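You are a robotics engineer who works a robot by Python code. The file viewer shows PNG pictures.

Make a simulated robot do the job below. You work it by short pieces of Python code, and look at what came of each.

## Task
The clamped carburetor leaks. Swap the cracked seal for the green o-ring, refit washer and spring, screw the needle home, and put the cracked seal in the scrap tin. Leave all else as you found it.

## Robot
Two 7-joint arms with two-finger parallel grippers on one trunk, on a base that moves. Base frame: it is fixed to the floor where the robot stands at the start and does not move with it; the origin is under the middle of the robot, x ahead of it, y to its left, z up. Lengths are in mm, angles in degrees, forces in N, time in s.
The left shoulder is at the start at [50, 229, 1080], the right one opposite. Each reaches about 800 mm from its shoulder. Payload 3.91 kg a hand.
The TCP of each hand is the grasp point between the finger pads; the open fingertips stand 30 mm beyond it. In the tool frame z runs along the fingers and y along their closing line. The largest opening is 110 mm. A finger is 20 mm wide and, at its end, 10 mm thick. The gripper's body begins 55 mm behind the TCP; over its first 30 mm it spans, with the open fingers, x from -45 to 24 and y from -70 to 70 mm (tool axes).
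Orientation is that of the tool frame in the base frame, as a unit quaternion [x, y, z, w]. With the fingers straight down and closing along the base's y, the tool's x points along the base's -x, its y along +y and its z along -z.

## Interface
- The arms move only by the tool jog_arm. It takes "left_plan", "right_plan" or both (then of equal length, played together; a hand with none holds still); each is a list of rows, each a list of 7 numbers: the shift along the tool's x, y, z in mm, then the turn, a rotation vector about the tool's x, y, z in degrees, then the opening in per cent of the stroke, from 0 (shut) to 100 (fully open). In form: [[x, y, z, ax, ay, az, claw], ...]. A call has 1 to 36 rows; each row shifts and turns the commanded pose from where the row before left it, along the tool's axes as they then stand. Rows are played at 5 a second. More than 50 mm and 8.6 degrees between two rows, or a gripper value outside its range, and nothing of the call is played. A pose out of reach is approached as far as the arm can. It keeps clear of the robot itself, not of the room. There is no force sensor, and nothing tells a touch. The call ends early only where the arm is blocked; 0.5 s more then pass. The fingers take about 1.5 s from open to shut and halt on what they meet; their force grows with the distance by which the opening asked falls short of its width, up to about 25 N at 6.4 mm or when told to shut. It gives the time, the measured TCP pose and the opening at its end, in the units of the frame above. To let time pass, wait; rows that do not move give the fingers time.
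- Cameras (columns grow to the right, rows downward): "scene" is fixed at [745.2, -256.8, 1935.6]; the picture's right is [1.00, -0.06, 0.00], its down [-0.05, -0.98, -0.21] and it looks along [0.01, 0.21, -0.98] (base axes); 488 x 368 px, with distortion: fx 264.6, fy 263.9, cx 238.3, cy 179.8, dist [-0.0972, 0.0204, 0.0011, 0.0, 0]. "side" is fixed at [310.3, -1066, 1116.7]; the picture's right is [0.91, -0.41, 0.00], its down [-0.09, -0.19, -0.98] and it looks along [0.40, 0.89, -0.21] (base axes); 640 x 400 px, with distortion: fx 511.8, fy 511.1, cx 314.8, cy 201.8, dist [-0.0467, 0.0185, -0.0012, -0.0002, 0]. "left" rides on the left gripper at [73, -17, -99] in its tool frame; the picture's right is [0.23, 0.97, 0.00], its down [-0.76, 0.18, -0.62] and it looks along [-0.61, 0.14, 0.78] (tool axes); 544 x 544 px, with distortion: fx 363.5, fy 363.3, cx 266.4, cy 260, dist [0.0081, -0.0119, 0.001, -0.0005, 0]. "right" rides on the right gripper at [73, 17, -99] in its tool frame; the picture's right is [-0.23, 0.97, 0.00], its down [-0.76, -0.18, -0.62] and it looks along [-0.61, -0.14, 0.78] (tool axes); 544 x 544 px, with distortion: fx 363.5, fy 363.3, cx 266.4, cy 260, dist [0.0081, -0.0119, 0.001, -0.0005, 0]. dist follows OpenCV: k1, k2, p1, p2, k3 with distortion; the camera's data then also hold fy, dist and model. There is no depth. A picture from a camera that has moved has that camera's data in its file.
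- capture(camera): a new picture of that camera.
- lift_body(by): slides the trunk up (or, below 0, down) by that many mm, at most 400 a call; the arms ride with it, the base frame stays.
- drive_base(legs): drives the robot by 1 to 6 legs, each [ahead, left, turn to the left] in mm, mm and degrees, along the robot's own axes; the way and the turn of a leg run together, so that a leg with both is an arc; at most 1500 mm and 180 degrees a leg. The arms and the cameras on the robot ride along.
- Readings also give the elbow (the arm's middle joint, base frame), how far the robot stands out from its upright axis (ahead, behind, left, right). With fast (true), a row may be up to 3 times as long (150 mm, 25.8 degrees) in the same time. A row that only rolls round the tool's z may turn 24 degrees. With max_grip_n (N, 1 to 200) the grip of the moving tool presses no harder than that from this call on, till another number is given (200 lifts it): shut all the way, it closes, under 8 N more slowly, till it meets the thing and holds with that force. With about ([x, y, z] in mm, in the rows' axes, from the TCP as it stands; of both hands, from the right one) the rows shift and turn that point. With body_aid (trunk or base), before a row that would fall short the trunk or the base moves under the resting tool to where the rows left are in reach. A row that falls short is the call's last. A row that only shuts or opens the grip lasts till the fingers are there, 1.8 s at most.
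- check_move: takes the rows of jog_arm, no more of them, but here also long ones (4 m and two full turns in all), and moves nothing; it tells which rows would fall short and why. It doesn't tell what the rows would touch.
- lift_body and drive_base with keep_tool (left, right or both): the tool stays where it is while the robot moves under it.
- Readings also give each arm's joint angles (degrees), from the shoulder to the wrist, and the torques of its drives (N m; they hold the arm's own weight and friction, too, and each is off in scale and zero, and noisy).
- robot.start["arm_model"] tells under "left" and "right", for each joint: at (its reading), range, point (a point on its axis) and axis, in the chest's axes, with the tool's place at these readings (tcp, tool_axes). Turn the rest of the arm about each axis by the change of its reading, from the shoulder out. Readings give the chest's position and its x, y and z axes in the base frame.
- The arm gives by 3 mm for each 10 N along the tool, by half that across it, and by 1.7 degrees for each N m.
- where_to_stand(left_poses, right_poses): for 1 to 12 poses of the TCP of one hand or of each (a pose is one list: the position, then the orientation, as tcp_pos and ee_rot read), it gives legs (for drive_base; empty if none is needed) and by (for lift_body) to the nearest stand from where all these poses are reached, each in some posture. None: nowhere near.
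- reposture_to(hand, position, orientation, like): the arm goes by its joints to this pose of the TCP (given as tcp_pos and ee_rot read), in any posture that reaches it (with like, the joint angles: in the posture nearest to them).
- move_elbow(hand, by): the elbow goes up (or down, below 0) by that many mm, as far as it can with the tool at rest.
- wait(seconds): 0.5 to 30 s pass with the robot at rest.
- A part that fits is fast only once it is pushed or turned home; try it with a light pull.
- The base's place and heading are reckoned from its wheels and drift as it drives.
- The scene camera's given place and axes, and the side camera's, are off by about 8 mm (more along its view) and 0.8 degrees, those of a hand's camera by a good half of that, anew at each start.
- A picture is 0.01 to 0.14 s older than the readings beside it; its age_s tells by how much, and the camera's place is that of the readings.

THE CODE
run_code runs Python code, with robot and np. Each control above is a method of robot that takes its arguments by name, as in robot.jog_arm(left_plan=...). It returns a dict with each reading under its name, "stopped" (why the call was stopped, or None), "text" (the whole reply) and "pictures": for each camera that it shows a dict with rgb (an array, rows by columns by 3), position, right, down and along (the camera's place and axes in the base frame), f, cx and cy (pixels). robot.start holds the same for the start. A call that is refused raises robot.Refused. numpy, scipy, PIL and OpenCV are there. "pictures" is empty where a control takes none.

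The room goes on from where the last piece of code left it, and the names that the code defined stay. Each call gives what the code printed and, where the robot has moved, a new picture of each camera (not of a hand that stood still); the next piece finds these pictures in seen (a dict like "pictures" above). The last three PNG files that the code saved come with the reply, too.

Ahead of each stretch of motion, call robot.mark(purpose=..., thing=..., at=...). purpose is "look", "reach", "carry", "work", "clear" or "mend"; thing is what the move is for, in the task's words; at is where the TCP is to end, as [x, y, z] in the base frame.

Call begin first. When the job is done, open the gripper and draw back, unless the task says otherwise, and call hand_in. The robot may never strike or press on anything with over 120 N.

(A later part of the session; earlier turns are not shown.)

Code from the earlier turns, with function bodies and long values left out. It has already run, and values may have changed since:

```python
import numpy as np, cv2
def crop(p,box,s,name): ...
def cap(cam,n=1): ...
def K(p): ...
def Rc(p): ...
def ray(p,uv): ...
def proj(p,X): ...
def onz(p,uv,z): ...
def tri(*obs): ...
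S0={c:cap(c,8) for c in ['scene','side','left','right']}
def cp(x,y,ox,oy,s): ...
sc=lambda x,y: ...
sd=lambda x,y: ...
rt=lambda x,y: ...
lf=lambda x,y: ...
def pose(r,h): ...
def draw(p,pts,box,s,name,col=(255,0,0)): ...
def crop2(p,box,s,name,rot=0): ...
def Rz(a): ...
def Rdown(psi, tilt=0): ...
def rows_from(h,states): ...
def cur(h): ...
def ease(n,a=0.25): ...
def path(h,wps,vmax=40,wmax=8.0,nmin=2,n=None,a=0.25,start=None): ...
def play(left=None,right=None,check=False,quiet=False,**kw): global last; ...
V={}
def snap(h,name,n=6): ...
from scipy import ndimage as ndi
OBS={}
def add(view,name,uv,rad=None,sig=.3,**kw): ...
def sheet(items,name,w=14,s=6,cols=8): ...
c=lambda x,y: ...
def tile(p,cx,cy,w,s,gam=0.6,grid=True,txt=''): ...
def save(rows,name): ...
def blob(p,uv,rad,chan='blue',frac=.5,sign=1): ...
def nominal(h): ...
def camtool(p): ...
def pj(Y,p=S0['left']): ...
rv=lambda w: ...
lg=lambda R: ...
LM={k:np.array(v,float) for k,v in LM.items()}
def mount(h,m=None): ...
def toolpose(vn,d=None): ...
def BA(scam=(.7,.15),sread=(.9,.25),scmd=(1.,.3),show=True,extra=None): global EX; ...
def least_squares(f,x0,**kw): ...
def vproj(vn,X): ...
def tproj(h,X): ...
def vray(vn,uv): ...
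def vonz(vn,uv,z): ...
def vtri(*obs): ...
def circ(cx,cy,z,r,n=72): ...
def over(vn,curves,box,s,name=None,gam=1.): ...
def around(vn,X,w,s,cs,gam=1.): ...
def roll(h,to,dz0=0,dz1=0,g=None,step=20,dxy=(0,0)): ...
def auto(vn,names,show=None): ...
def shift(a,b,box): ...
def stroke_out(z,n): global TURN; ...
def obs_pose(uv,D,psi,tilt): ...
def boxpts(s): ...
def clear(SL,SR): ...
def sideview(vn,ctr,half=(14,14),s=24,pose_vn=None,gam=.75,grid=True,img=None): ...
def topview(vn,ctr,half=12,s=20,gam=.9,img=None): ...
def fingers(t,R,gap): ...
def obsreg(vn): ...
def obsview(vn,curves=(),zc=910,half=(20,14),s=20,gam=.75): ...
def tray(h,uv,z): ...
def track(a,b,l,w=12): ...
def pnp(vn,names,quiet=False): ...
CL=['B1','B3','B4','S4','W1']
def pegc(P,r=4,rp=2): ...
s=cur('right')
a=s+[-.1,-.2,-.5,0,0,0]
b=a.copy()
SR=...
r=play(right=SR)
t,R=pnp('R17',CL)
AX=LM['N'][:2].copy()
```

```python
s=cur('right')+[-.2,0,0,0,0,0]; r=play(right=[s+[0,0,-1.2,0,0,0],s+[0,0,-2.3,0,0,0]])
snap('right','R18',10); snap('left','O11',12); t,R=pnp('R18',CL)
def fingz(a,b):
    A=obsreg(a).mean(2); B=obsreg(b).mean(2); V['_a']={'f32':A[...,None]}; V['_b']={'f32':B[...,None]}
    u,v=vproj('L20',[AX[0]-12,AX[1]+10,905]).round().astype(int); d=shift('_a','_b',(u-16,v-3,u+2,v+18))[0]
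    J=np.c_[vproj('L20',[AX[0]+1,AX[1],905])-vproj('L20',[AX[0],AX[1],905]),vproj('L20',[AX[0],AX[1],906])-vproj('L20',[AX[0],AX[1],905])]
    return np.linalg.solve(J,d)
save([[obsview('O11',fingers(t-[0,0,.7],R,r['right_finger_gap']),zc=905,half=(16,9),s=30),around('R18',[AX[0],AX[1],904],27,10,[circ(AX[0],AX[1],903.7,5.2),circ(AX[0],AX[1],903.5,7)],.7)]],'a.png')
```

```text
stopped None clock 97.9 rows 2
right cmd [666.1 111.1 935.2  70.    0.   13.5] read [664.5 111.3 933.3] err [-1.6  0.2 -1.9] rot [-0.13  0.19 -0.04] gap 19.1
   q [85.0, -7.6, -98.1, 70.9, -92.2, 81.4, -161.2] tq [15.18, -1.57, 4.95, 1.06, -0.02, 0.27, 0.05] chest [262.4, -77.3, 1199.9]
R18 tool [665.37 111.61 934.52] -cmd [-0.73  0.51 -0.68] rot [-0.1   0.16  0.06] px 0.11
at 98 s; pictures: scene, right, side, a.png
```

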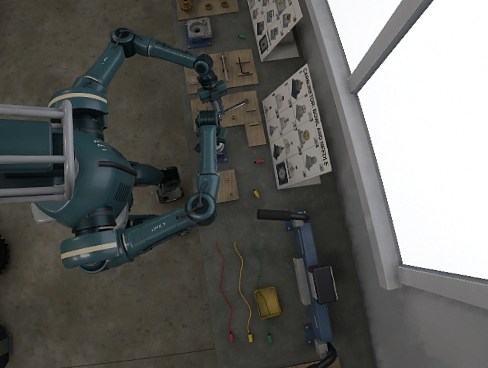

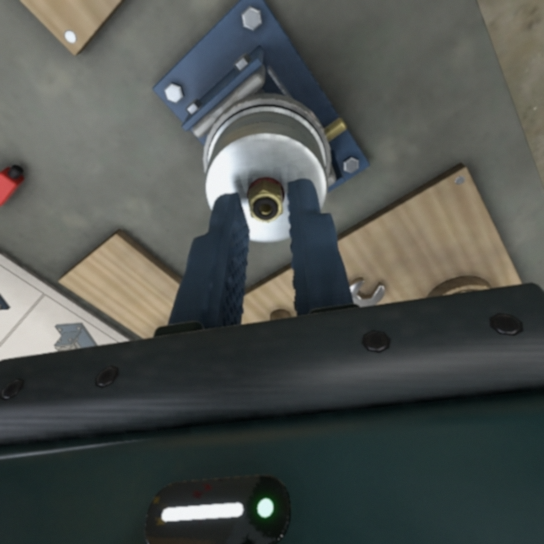

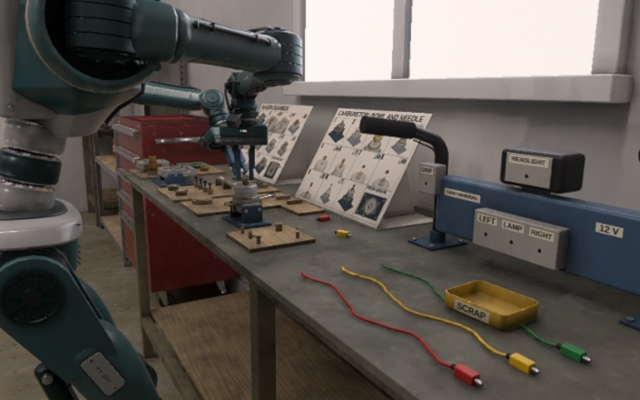

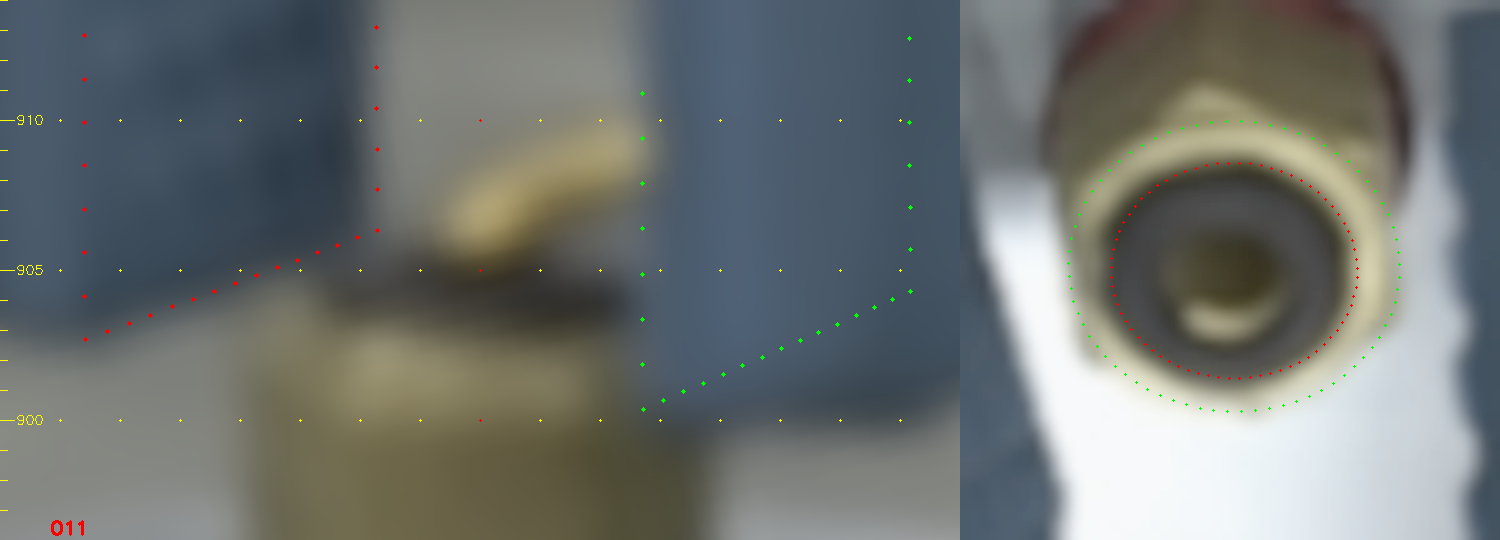

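```python
s=cur('right')+[.4,0,0,0,0,0]; b=s.copy(); b[5]=0
r=play(right=[s,b],max_grip_n=5)
snap('right','R19',10); snap('left','O12',12); t,R=pnp('R19',CL)
save([[obsview('O12',fingers(t-[0,0,.7],R,r['right_finger_gap']),zc=905,half=(16,9),s=30),around('R19',[AX[0],AX[1],904],27,10,[circ(AX[0],AX[1],903.7,5.2),circ(AX[0],AX[1],903.5,7)],.6)]],'a.png')
```

```text
stopped None clock 98.9 rows 2
right cmd [666.5 111.1 935.2  70.    0.    0. ] read [666.  111.2 934.2] err [-0.5  0.1 -1. ] rot [-0.13  0.19 -0.11] gap 13.3
   q [85.0, -7.6, -98.1, 70.7, -92.1, 81.4, -161.3] tq [15.0, -1.52, 4.91, 0.48, -0.17, 0.25, -0.05] chest [262.3, -77.3, 1199.9]
R19 tool [666.19 111.65 934.42] -cmd [-0.31  0.55 -0.78] rot [-0.13  0.16 -0.  ] px 0.08
at 99 s; pictures: scene, right, side, a.png
```

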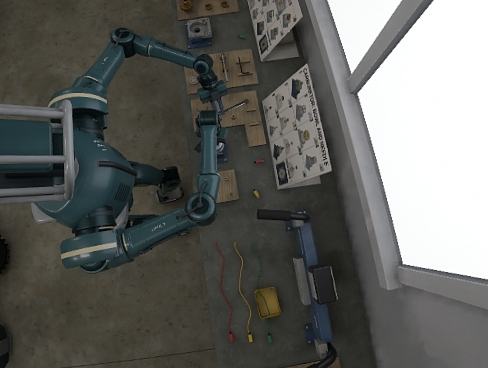

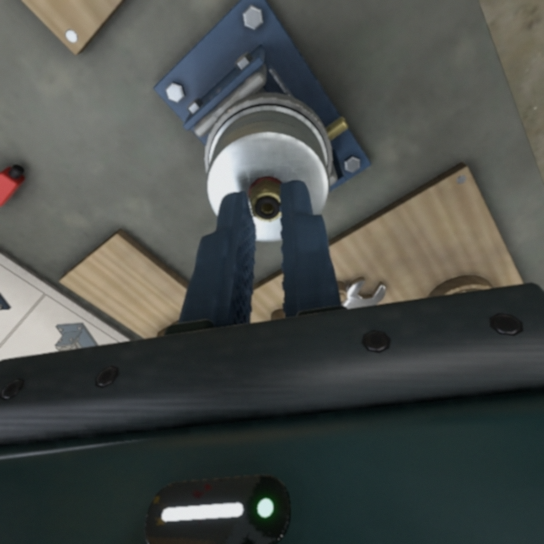

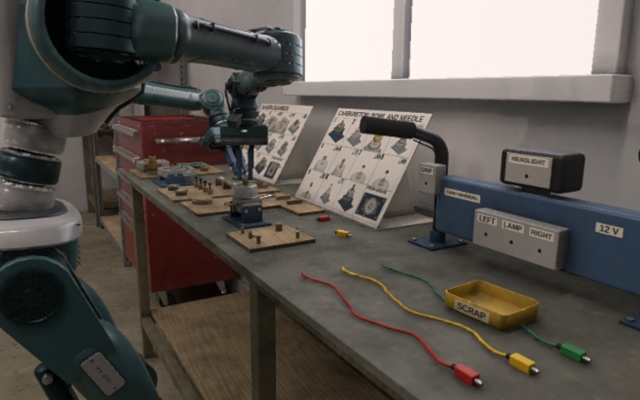

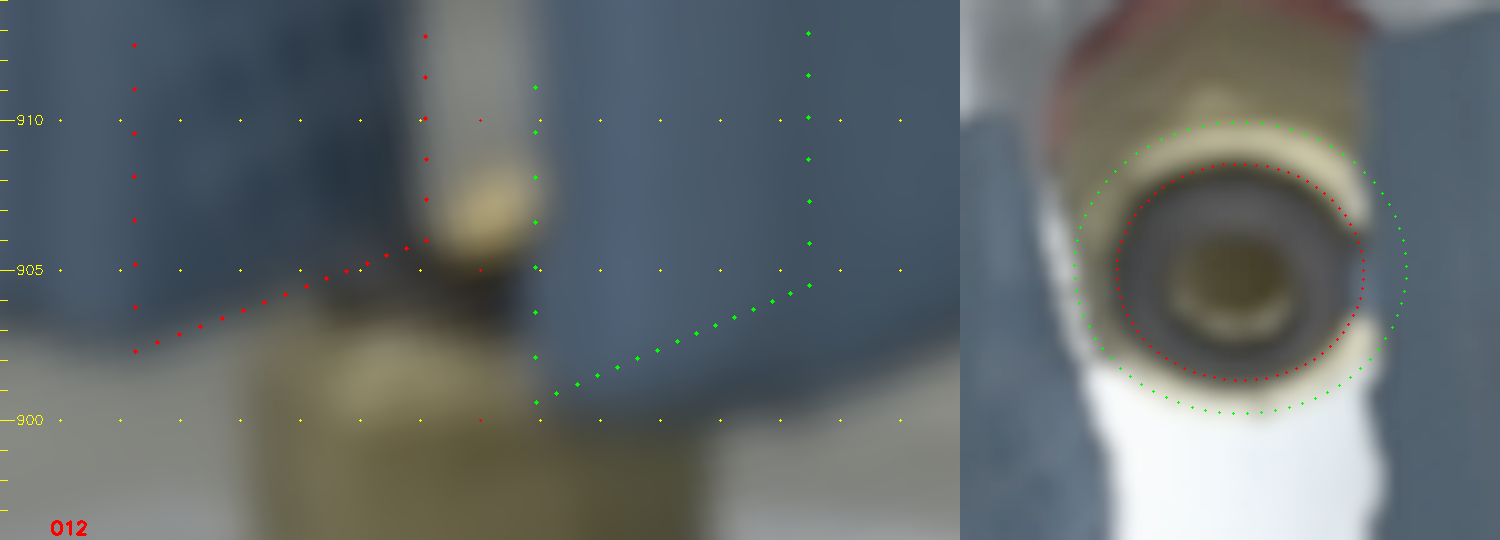

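```python
robot.mark(purpose="mend",thing="cracked seal",at=[666.4,111.1,935.7])
s=cur('right'); a=s.copy(); a[5]=16; b=a+[-.1,0,.55,0,0,0]
r=play(right=[a,b])
snap('right','R20',8); snap('left','O13',12); t,R=pnp('R20',CL)
save([[obsview('O13',fingers(t-[0,0,.7],R,r['right_finger_gap']),zc=905,half=(16,9),s=30)]],'a.png')
```

```text
stopped None clock 99.8 rows 2
right cmd [666.4  111.1  935.75  70.     0.    16.  ] read [666.3 111.9 936. ] err [-0.1   0.8   0.25] rot [-0.13  0.19 -0.11] gap 17.2
   q [85.1, -7.6, -98.0, 70.8, -92.1, 81.5, -161.3] tq [15.32, -0.88, 5.16, 0.65, 0.09, 0.39, 0.03] chest [262.4, -77.3, 1199.9]
R20 tool [666.2  111.64 935.43] -cmd [-0.2   0.54 -0.32] rot [-0.09  0.14 -0.  ] px 0.08
at 100 s; pictures: scene, right, side, a.png
```

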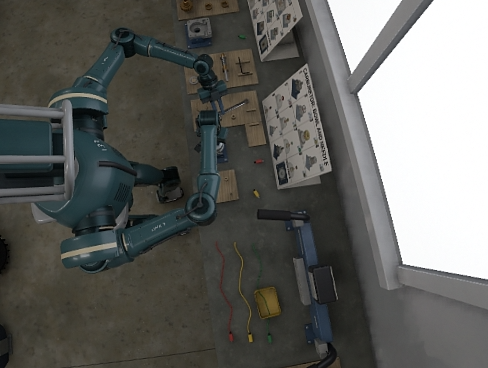

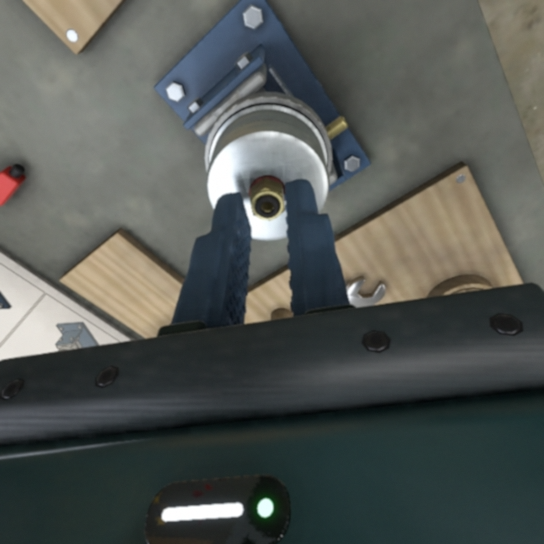

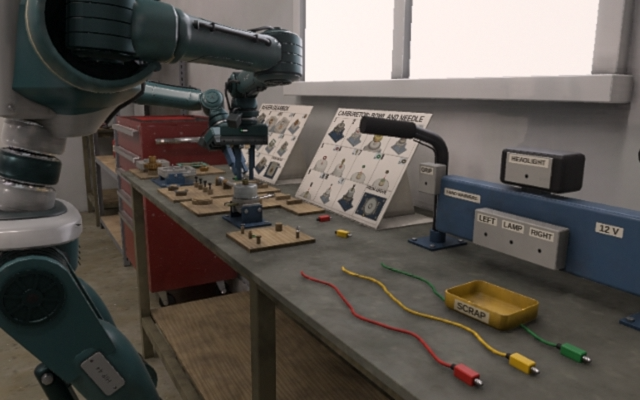

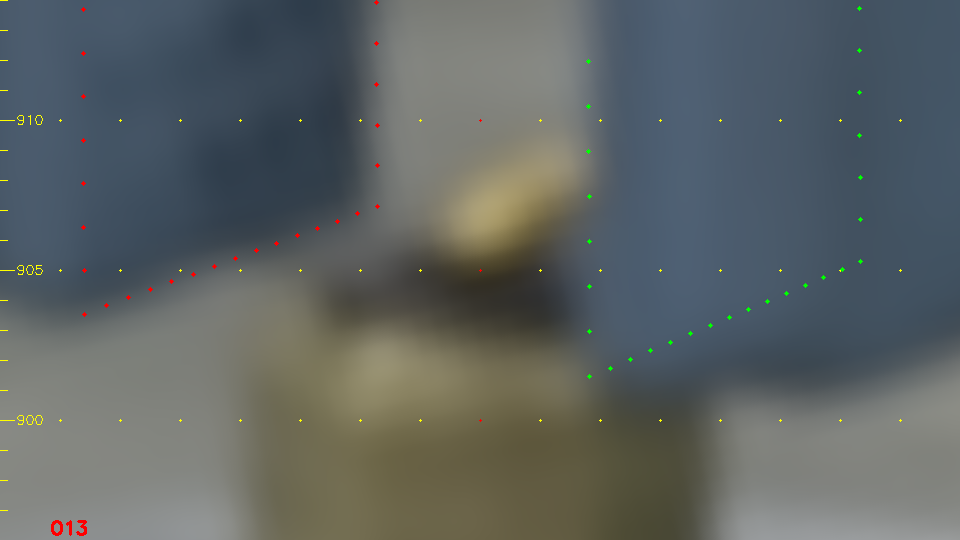

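```python
def tipz(vn):
    """height of the far finger's lowest outline in the side view"""
    im=sideview(vn,[AX[0],AX[1],905],(24,9),10,pose_vn='L20',img=obsreg(vn),gam=1,grid=False).astype(float)[...,0]
    out=[]
    for cols in (range(70,150),range(290,400)):
        zs=[]
        for cidx in cols:
            g=np.gradient(ndi.gaussian_filter1d(im[:,cidx],3)); g[:15]=0; k=np.argmax(g[:170]); w=np.clip(g[max(k-12,0):k+13]-.5*g[k],0,None); zs.append(914-(np.arange(max(k-12,0),k+13)[:len(w)]@w/w.sum())/10)
        out.append(np.min(ndi.uniform_filter1d(zs,15)))
    return np.round(out,2)
s=cur('right')+[-.1,0,-.35,0,0,0]
r=play(right=[s]); snap('right','R21',8); snap('left','O14',12); t,R=pnp('R21',CL)
for v in ['O5','O6','O10','O11','O12','O13','O14']: print(v,tipz(v))
```

```text
stopped None clock 100.1 rows 1
right cmd [666.3 111.1 935.4  70.    0.   16. ] read [666.3 111.8 936.1] err [0.  0.7 0.7] rot [-0.13  0.19 -0.11] gap 17.2
   q [85.1, -7.5, -98.0, 70.8, -92.1, 81.5, -161.3] tq [15.32, -0.96, 5.32, 0.74, -0.01, 0.21, -0.03] chest [262.4, -77.3, 1199.9]
R21 tool [666.19 111.58 935.5 ] -cmd [-0.11  0.48  0.1 ] rot [-0.09  0.14 -0.  ] px 0.09
O5 [907.32 903.91]
O6 [903.63 899.89]
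O10 [904.44 901.38]
O11 [902.31 898.82]
O12 [902.01 899.15]
O13 [903.16 899.68]
O14 [903.3  899.87]
at 100 s; pictures: scene, side
```

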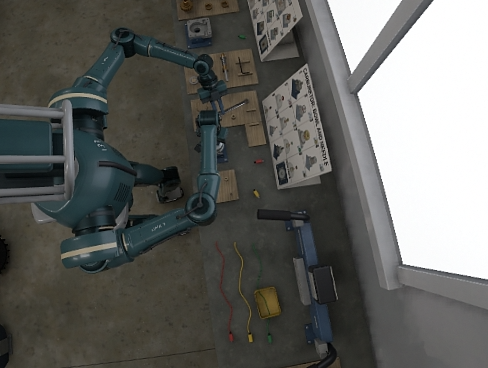

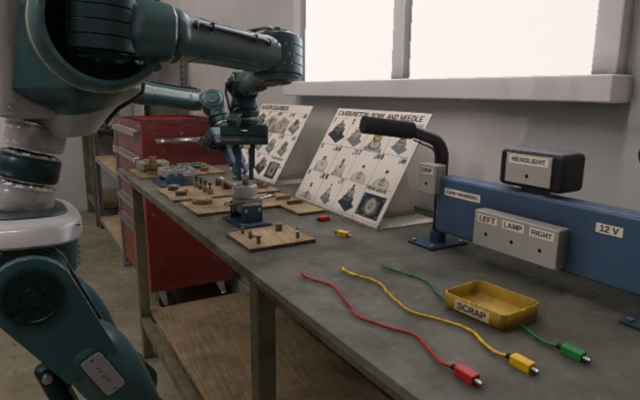

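```python
s=cur('right')+[0,0,-.4,0,0,0]
r=play(right=[s]); snap('right','R22',8); snap('left','O15',12); t,R=pnp('R22',CL); print(tipz('O15'))
```

```text
stopped None clock 100.5 rows 1
right cmd [666.3 111.1 935.   70.    0.   16. ] read [665.5 112.5 934.9] err [-0.8  1.4 -0.1] rot [-0.13  0.19 -0.11] gap 17.2
   q [85.0, -7.5, -98.1, 70.7, -92.1, 81.5, -161.3] tq [14.57, -1.77, 4.88, 0.96, -0.07, 0.2, 0.05] chest [262.4, -77.3, 1199.8]
R22 tool [666.33 111.54 934.56] -cmd [ 0.03  0.44 -0.44] rot [-0.14  0.14 -0.03] px 0.12
[902.35 898.91]
at 101 s; pictures: scene, side
```

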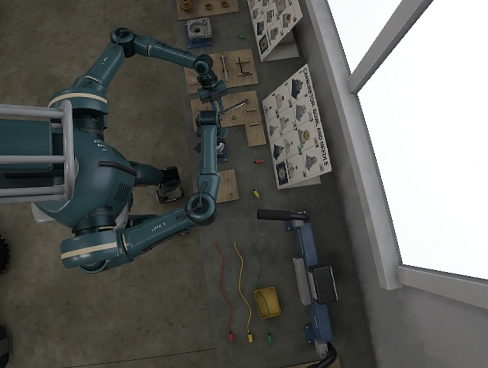

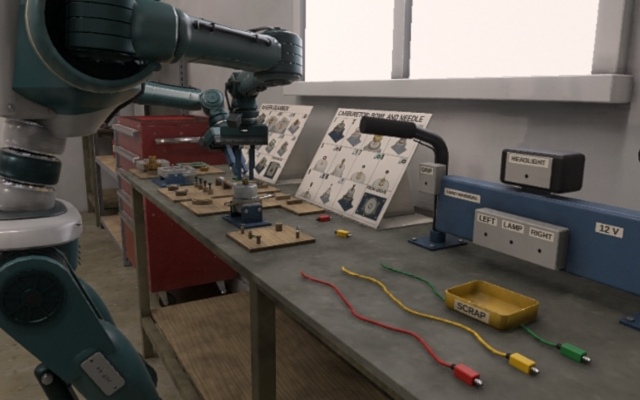

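```python
s=cur('right'); a=s+[-.1,0,.9,0,0,0]; b=a.copy(); b[5]=10.8
r=play(right=[a,a,b]); snap('right','R23',8); snap('left','O16',12); t,R=pnp('R23',CL); print(tipz('O16'))
save([[obsview('O16',fingers(t-[0,0,.7],R,r['right_finger_gap']),zc=905,half=(16,9),s=30),around('R23',[AX[0],AX[1],904],27,10,[circ(AX[0],AX[1],903.7,5.2),circ(AX[0],AX[1],903.5,7)],.6)]],'a.png')
```

```text
stopped None clock 101.4 rows 3
right cmd [666.2 111.1 935.9  70.    0.   10.8] read [665.7 112.2 936.1] err [-0.5  1.1  0.2] rot [-0.13  0.19 -0.11] gap 12.8
   q [85.1, -7.5, -98.0, 70.7, -92.1, 81.5, -161.4] tq [14.73, -1.54, 4.79, 0.72, -0.04, 0.29, 0.04] chest [262.4, -77.3, 1199.9]
R23 tool [666.26 111.67 935.59] -cmd [ 0.06  0.57 -0.31] rot [-0.14  0.12  0.  ] px 0.12
[903.06 900.24]
at 101 s; pictures: scene, right, side, a.png
```

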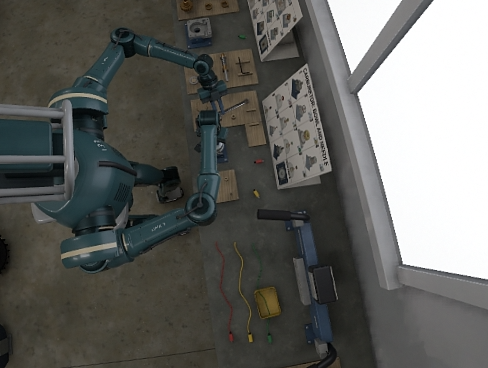

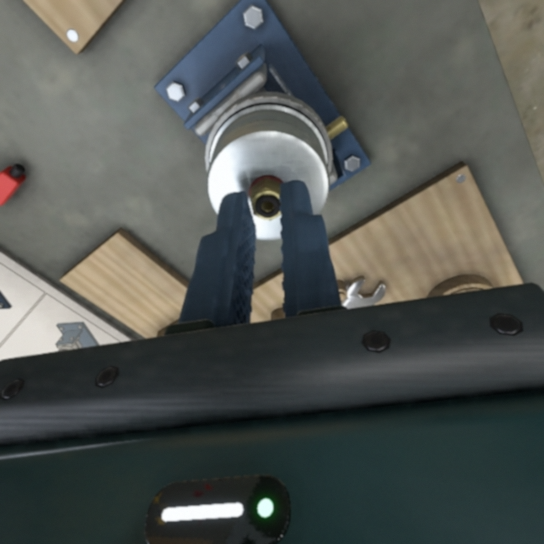

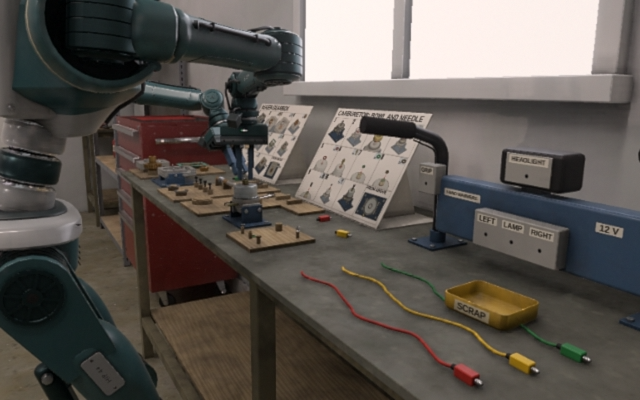

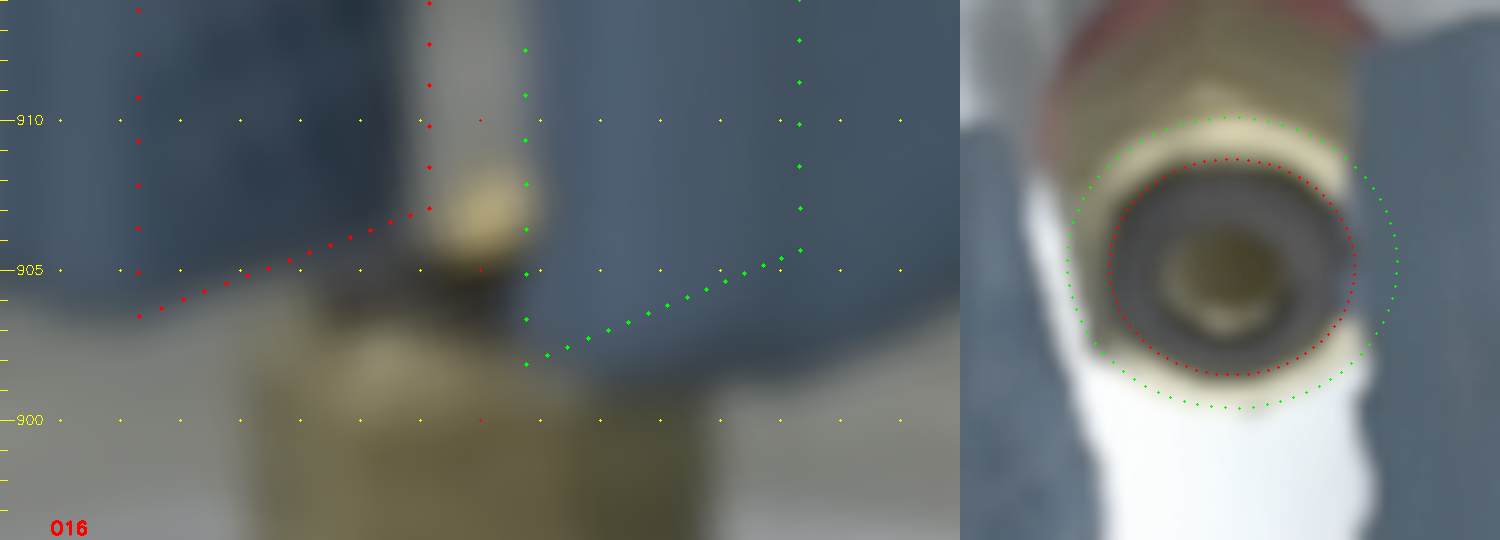

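```python
s=cur('right'); s[5]=0
r=play(right=[s],max_grip_n=5); snap('right','R24',8); snap('left','O17',12); t,R=pnp('R24',CL); print(tipz('O17'))
save([[obsview('O17',fingers(t-[0,0,.7],R,r['right_finger_gap']),zc=905,half=(16,9),s=30),around('R24',[AX[0],AX[1],904],27,10,[circ(AX[0],AX[1],903.7,5.2),circ(AX[0],AX[1],903.5,7)],.6)]],'a.png')
```

```text
stopped None clock 102.0 rows 1
right cmd [666.2 111.1 935.9  70.    0.    0. ] read [665.6 112.1 936. ] err [-0.6  1.   0.1] rot [-0.13  0.19 -0.11] gap 10.5
   q [85.1, -7.5, -98.0, 70.7, -92.1, 81.5, -161.4] tq [15.4, -1.43, 5.47, 1.07, -0.1, 0.2, 0.02] chest [262.3, -77.3, 1199.9]
R24 tool [666.17 111.59 935.48] -cmd [-0.03  0.49 -0.42] rot [-0.15  0.13 -0.  ] px 0.1
[902.74 900.6 ]
at 102 s; pictures: scene, side, a.png
```

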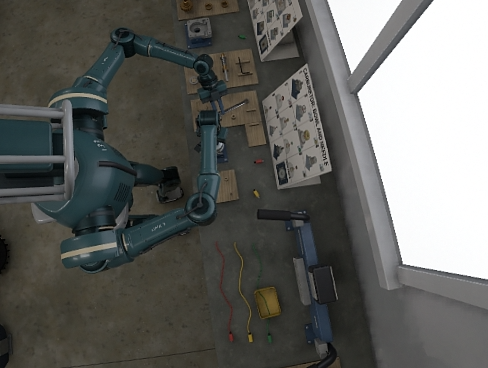

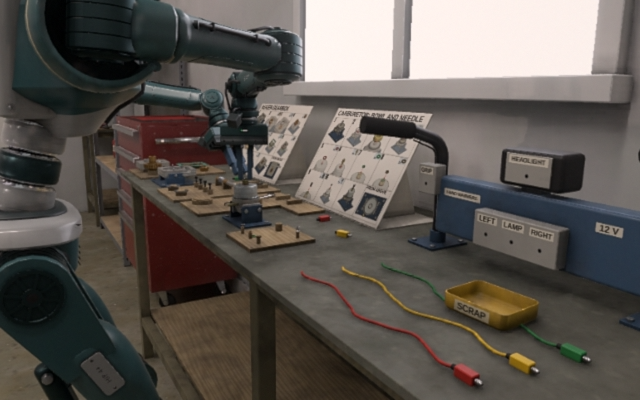

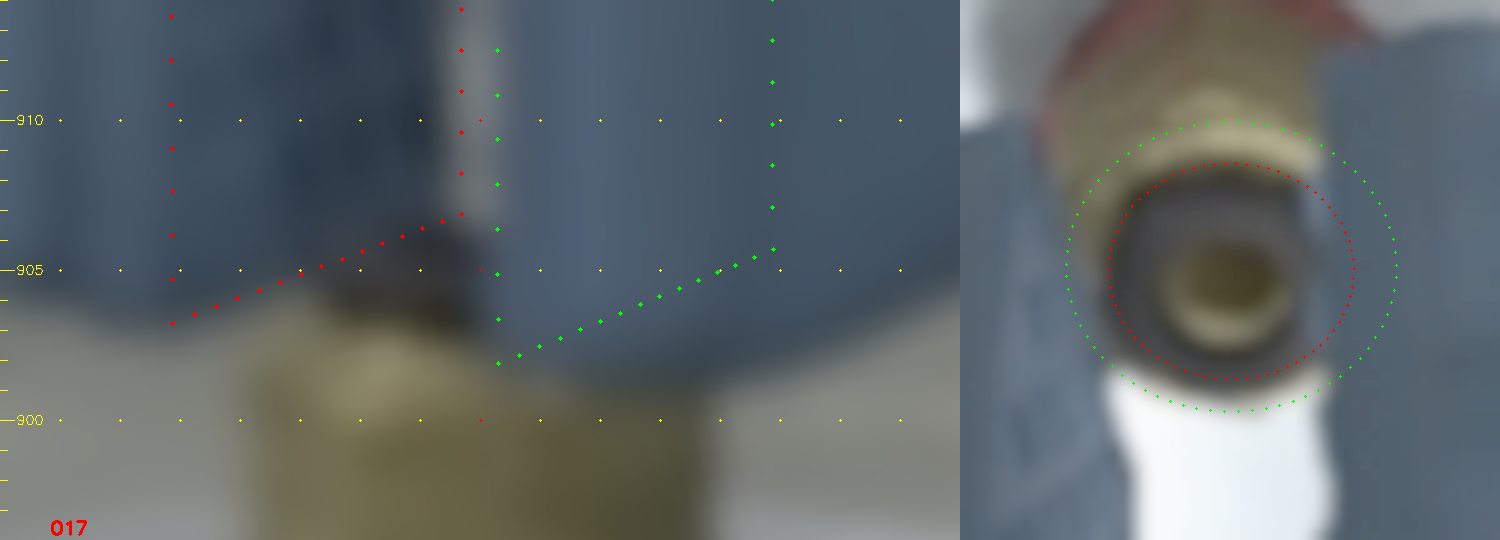

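```python
robot.mark(purpose="carry",thing="cracked seal",at=[845,-527,850])
r=play(right=path('right',[[666.2,111.1,958,70,0,0]],vmax=4))
snap('right','R25',12); snap('left','O18',12); t,R=pnp('R25',CL)
save([[obsview('O18',zc=914,half=(16,18),s=20),tile(V['R25'],268,193,36,10,gam=.7)]],'a.png')
save([[obsview('O18',zc=903,half=(12,7),s=45),around('R25',[AX[0],AX[1],903.5],21,15,[circ(AX[0],AX[1],903.8,6.7,36),circ(AX[0],AX[1],903.8,2.2,24)],.9)]],'b.png')
# tin
tin=[]
for a,b in [((328,548),(272,245)),((447,520),(470,182)),((487,685),(833,312)),((368,712),(620,397))]:
    X,e=tri((S0['scene'],cp(*a,200,200,6)),(S0['side'],cp(*b,400,250,6))); tin.append(X); print(X,e)
print(np.mean(tin,0)); print('from right cam',vonz('R1',(18,153),822),vonz('R1',(50,198),822))
```

```text
stopped None clock 103.9 rows 8
right cmd [666.2 111.1 958.   70.    0.    0. ] read [664.6 113.1 957.8] err [-1.6  2.  -0.2] rot [-0.13  0.19 -0.11] gap 10.4
   q [87.2, -7.2, -96.4, 71.8, -90.6, 83.5, -161.0] tq [14.8, -0.58, 5.28, 0.78, 0.01, 0.25, 0.02] chest [262.3, -77.3, 1199.9]
R25 tool [665.91 111.62 958.1 ] -cmd [-0.29  0.52  0.1 ] rot [-0.13  0.12 -0.01] px 0.1
[ 795.4 -479.7  817.1] [1.5, 1.5]
[ 875.5 -465.5  816.6] [3.2, 3.2]
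[ 894.1 -573.2  817.5] [3.6, 3.6]
[ 813.7 -585.7  816.2] [3.7, 3.7]
[ 844.67 -526.03  816.85]
from right cam [ 781.93 -486.45  822.  ] [ 854.77 -470.69  822.  ]
at 104 s; pictures: scene, right, side, a.png, b.png
```

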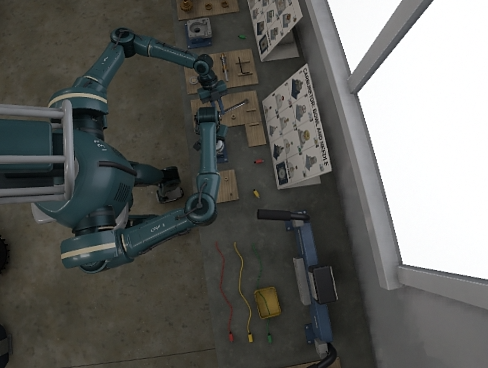

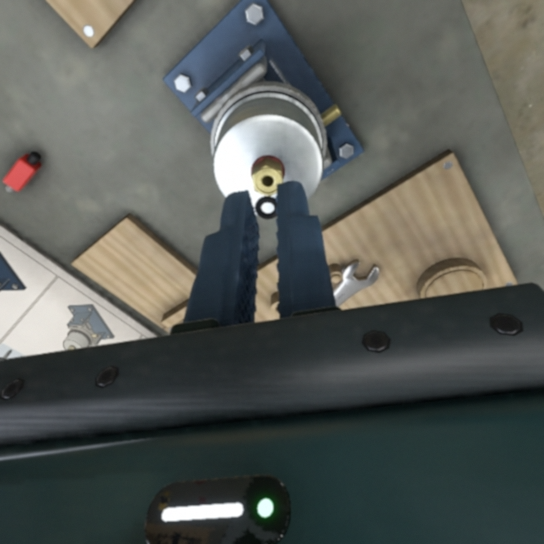

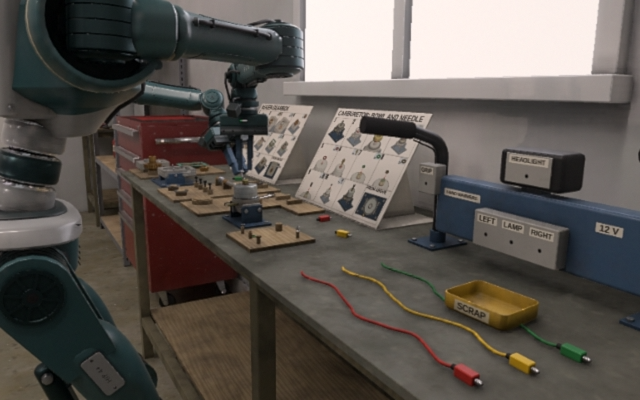

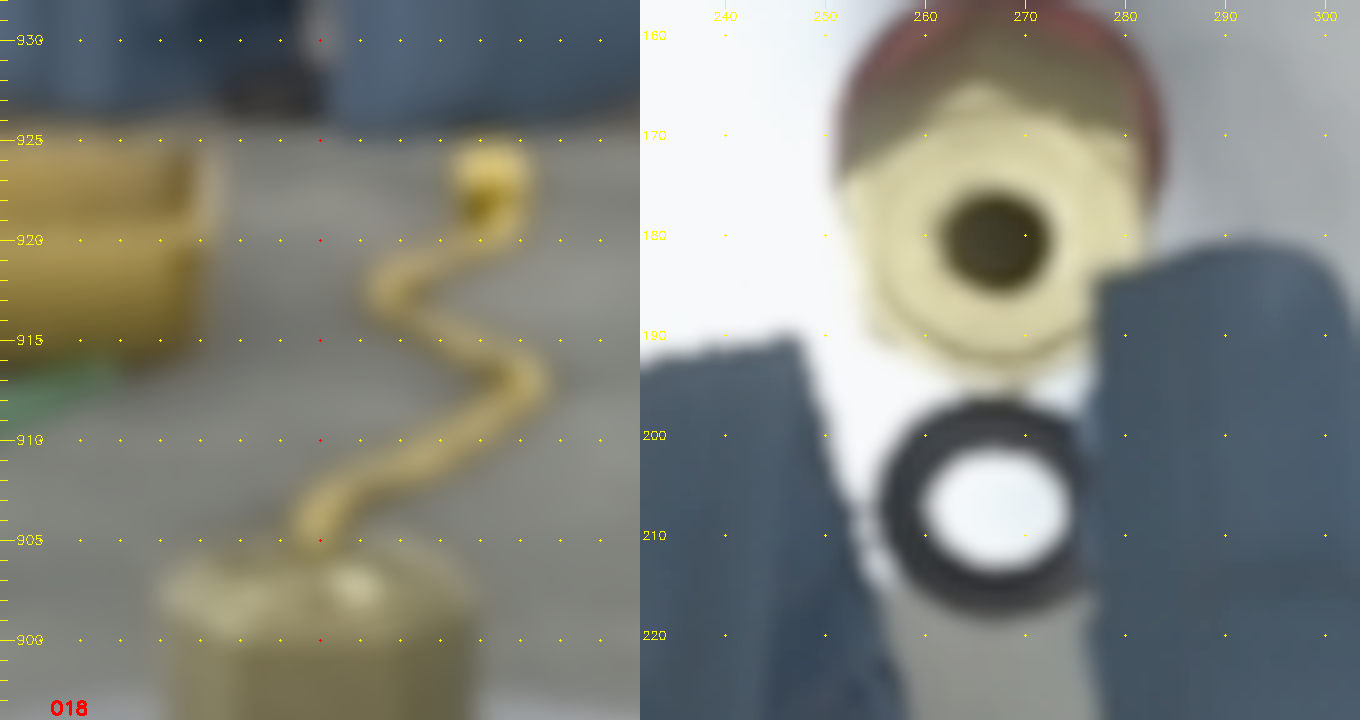

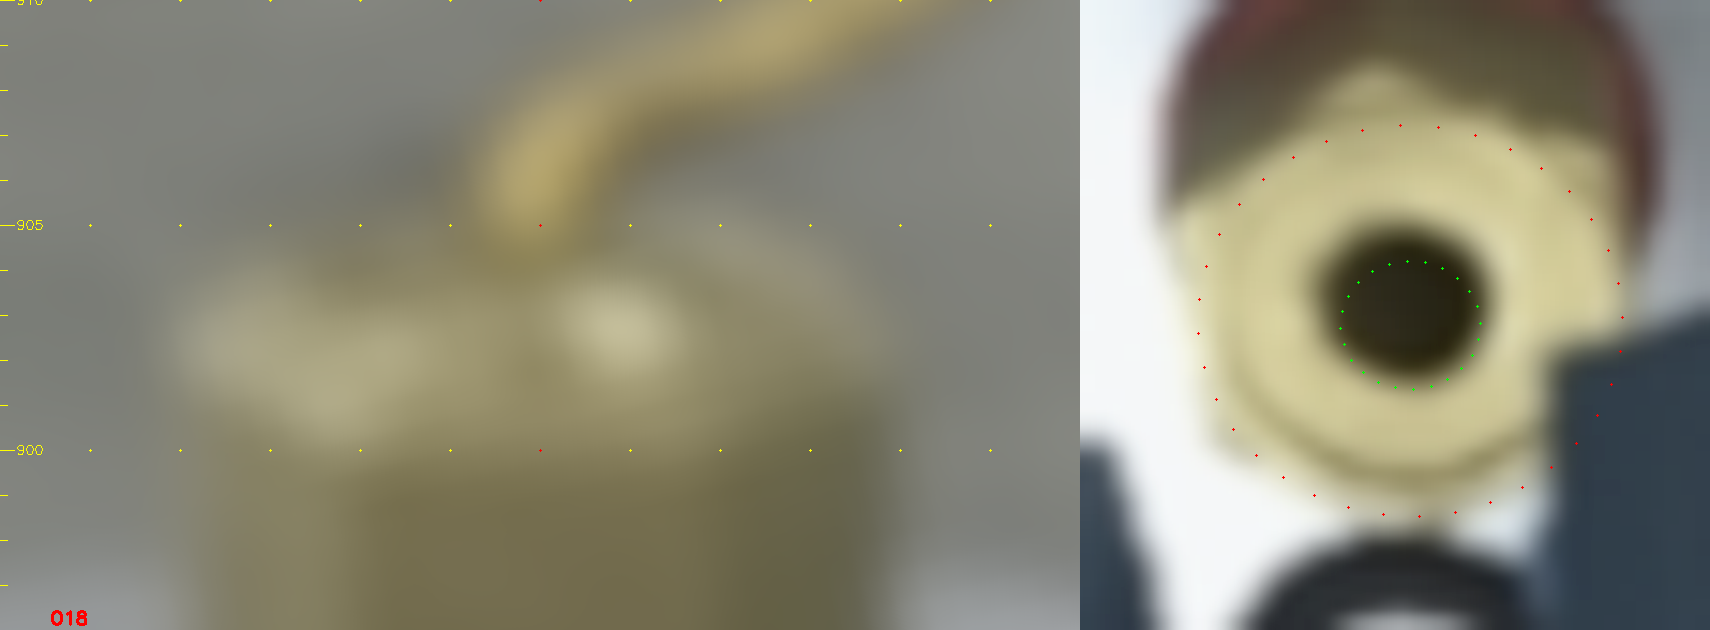

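```python
print('seal in tool',tray('right',(267.0,207.3),30.3))
Q=LM['Q1']; print(Q)
robot.mark(purpose="carry",thing="cracked seal",at=[618.6,-19,853])
SR=path('right',[[655,70,950,66,0,0],[624,-5,900,52,0,0],[Q[0]+.1,Q[1]-.4,870,48,0,0],[Q[0]+.1,Q[1]-.4,859.5,48,0,0]],vmax=24)
play(right=SR,check=True)
r=play(right=SR); snap('right','R26',10)
save([[tile(V['R26'],268,200,36,12,gam=.7)]],'a.png')
draw(V['R26'],[vproj('R26',X) for X in LM.values()],(0,0,544,360),2.6,'b.png')
```

```text
seal in tool [ 0.06 -0.11 30.3 ]
[618.59 -18.52 823.48]
11 rows every row is in reach
stopped None clock 106.5 rows 11
right cmd [618.69 -18.92 859.5   48.     0.     0.  ] read [617.7 -19.3 859.1] err [-0.99 -0.38 -0.4 ] rot [0.   0.   0.16] gap 10.4
   q [79.2, 14.8, -106.4, 102.7, -105.1, 74.0, -126.8] tq [12.76, -1.59, 5.03, 1.35, -0.02, 0.19, -0.02] chest [262.4, -77.4, 1199.9]
at 106 s; pictures: scene, right, side, a.png, b.png
```

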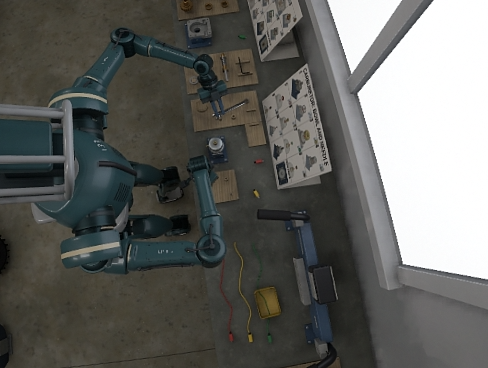

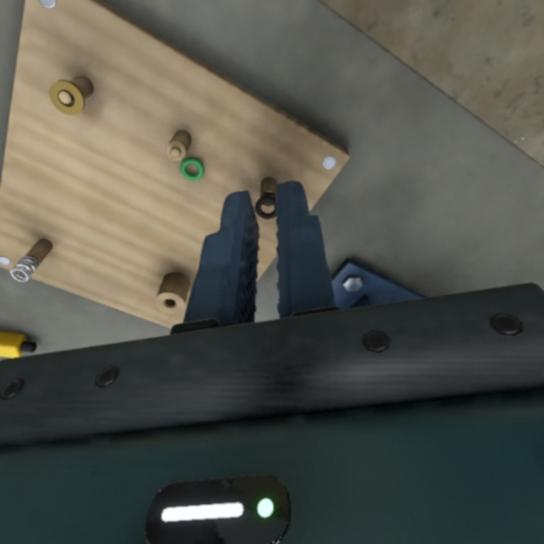

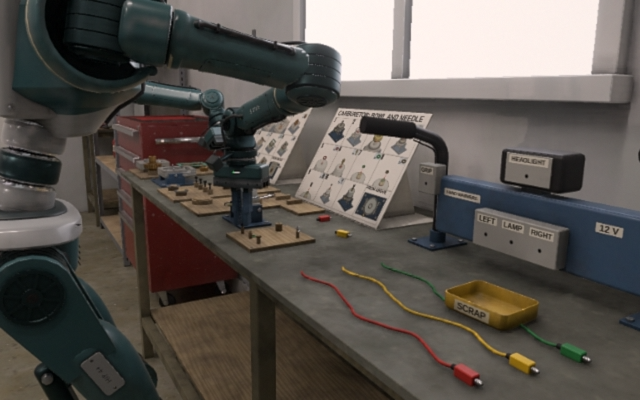

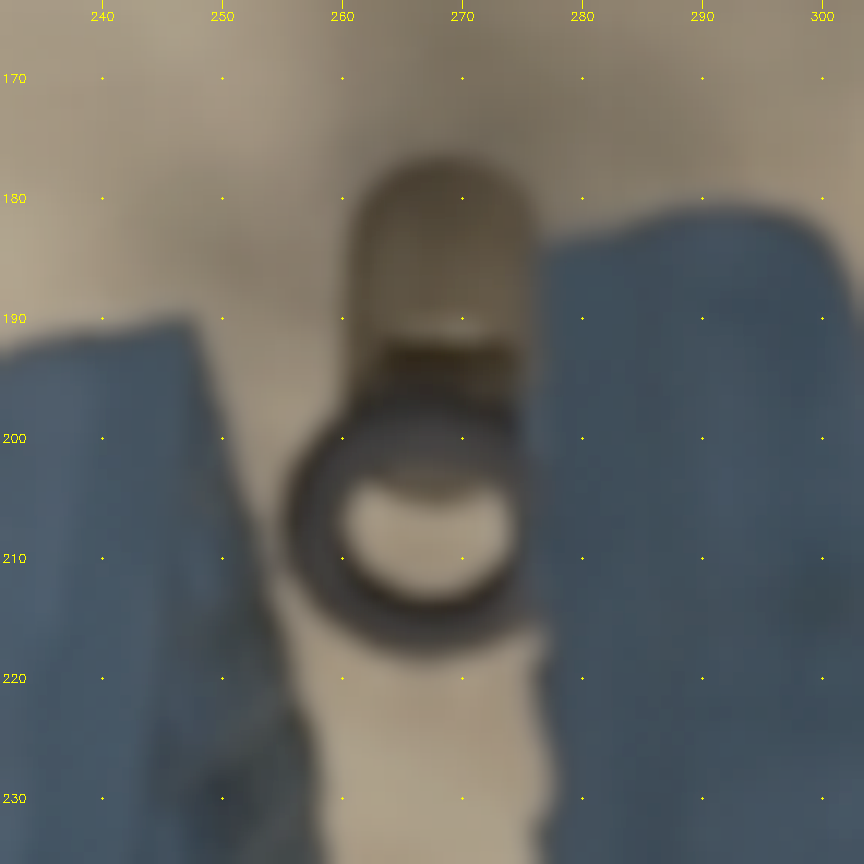

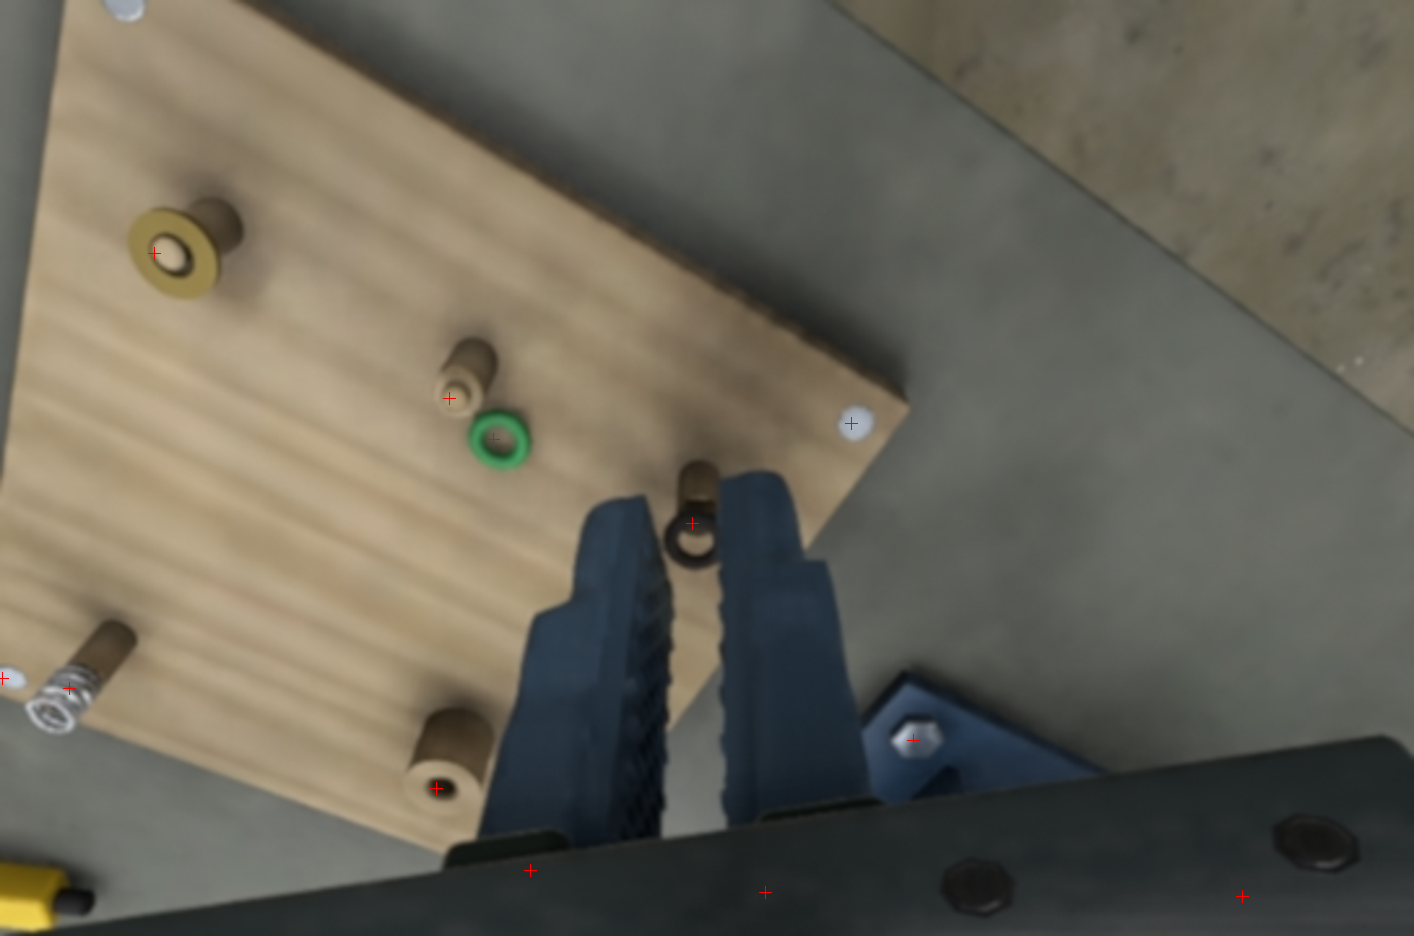

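```python
add('R26','S1',c(856,423),10,chan='chroma'); add('R26','K',c(441,788),7,chan='gray',sign=-1); add('R26','B4',c(917,738),13,chan='red',sig=.7)
def ring(vn,uv,rad,chan='green',sign=1):
    f=V[vn]['f32']; g={'green':(f[...,1]-f[...,0])/(f[...,1]+f[...,0]+1),'gray':f.mean(2)}[chan]*sign
    u,v=uv
    for it in range(3):
        xs=np.arange(-rad,rad+.01,.25); X,Y=np.meshgrid(xs,xs); w=ndi.map_coordinates(g,[v+Y,u+X],order=3); rr=np.hypot(X,Y)
        m=(w>(np.median(w[rr>rad*.9])+np.percentile(w,90))/2)&(rr<rad); m=ndi.binary_fill_holes(m); u,v=u+X[m].mean(),v+Y[m].mean()
    return np.array([u,v])
for v,rad in [('R26',17),('R7',18),('R8',18),('R2',12),('L4',15)]:
    uv0=OBS[(v,'G')][0] if (v,'G') in OBS else c(499,440); q=ring(v,uv0,rad); print(v,np.array(uv0),q); add(v,'G',q,sig=.35)
add('R26','Q2',c(455,399),sig=.6); add('R26','Q3',c(169,253),sig=.4)
def ba_views(keep):
    global OBS
    full=OBS; OBS={k:o for k,o in full.items() if k[0] in keep}
    try: BA(show=False)
    finally: OBS=full
KEEP=['L0','L1','L2','L3','L4','L5','L6','L7','L18','L19','L20','R0','R1','R2','R3','R4','R6','R7','R8','R10','R14','R25','R26']
ba_views(KEEP)
for l in ['S1','S2','S3','Q1','Q2','Q3','Q4','G','N']: print(l,LM[l])
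t,R=toolpose('R26'); print(t,t-V['R26']['cmd'][:3]); W=t+R@tray('right',(267.1,207.3),30.3); print('seal',W)
zb=LM['S2'][2]-.2; Q=LM['Q1']
save([[around('R26',Q-[0,0,4],28,12,pegc(Q,3.75,2)+[circ(*W,3),circ(*W,5.3)],.7),around('R26',LM['G']+[-3,-3,3],28,12,pegc(LM['Q2'],3.75,2)+[circ(*LM['G'],5.4),circ(*LM['G'],3)],.7)]],'a.png')
```

```text
R26 [191.42 168.73] [191.89 168.53]
R7 [478.73 165.65] [478.81 165.58]
R8 [483.48 166.58] [483.51 166.7 ]
R2 [272.38  72.96] [272.49  73.1 ]
L4 [519.5   44.88] [519.74  45.3 ]
cost 96.96634883335642 mountL [10.5  -2.92 -4.32 -0.04  0.03  0.02] [0.35 0.22 0.54 0.06 0.08 0.07] 
mountR [ 2.23  1.02 -4.68  0.57  0.47 -0.49] [0.31 0.26 0.56 0.08 0.09 0.07] 
EX [ 9.67 30.25  0.84 -0.68 -1.33  0.01] [0.1  0.49 0.09 0.73 1.4  0.11]
S1 [593.94  -2.79 807.56]
S2 [ 605.71 -123.45  807.69]
S3 [ 741.09 -110.24  807.74]
Q1 [618.45 -18.48 823.37]
Q2 [622.61 -61.2  823.88]
Q3 [ 626.78 -103.21  824.04]
Q4 [716.44 -94.12 823.85]
G [631.91 -51.45 809.  ]
N [665.98 111.72 927.36]
[618.6  -18.83 859.41] [-0.1   0.09 -0.09]
seal [618.7  -18.89 829.11]
at 106 s; pictures: a.png
```

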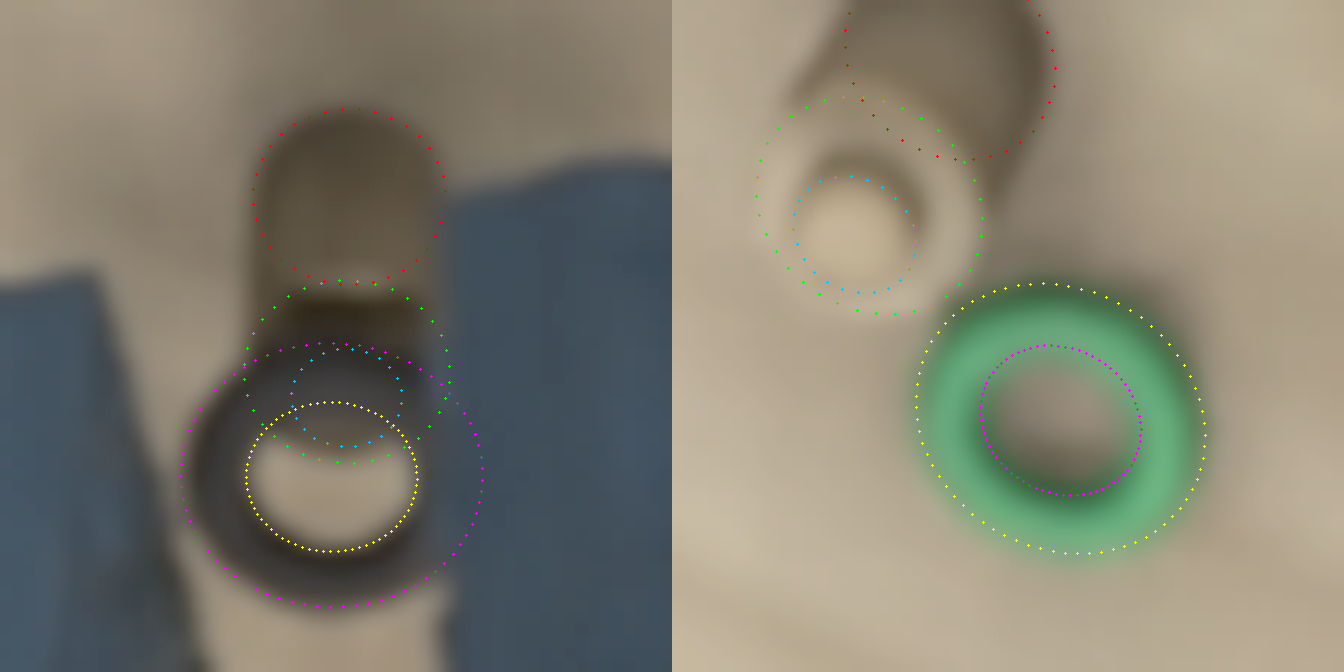

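```python
s=cur('right')+[-.2,.3,0,0,0,0]
r=play(right=[s+[0,0,z,0,0,0] for z in (-1,-2.7,-4.4,-5.8,-6.6)])
snap('right','R27',8); t,R=pnp('R27',['S1','K'])
save([[tile(V['R26'],268,200,33,10,gam=.6),tile(V['R27'],268,200,33,10,gam=.6)]],'a.png')
```

```text
stopped None clock 107.7 rows 5
right cmd [618.49 -18.62 852.9   48.     0.     0.  ] read [618.  -17.1 852.4] err [-0.49  1.52 -0.5 ] rot [0.   0.   0.16] gap 10.5
   q [78.6, 14.5, -106.9, 101.9, -105.6, 73.5, -127.0] tq [12.75, -1.53, 4.67, 1.51, -0.13, 0.11, 0.0] chest [262.2, -77.4, 1199.9]
R27 tool [618.24 -17.99 852.85] -cmd [-0.26  0.63 -0.05] rot [ 0.02 -0.07  0.18] px 0.1
at 108 s; pictures: scene, right, side, a.png
```

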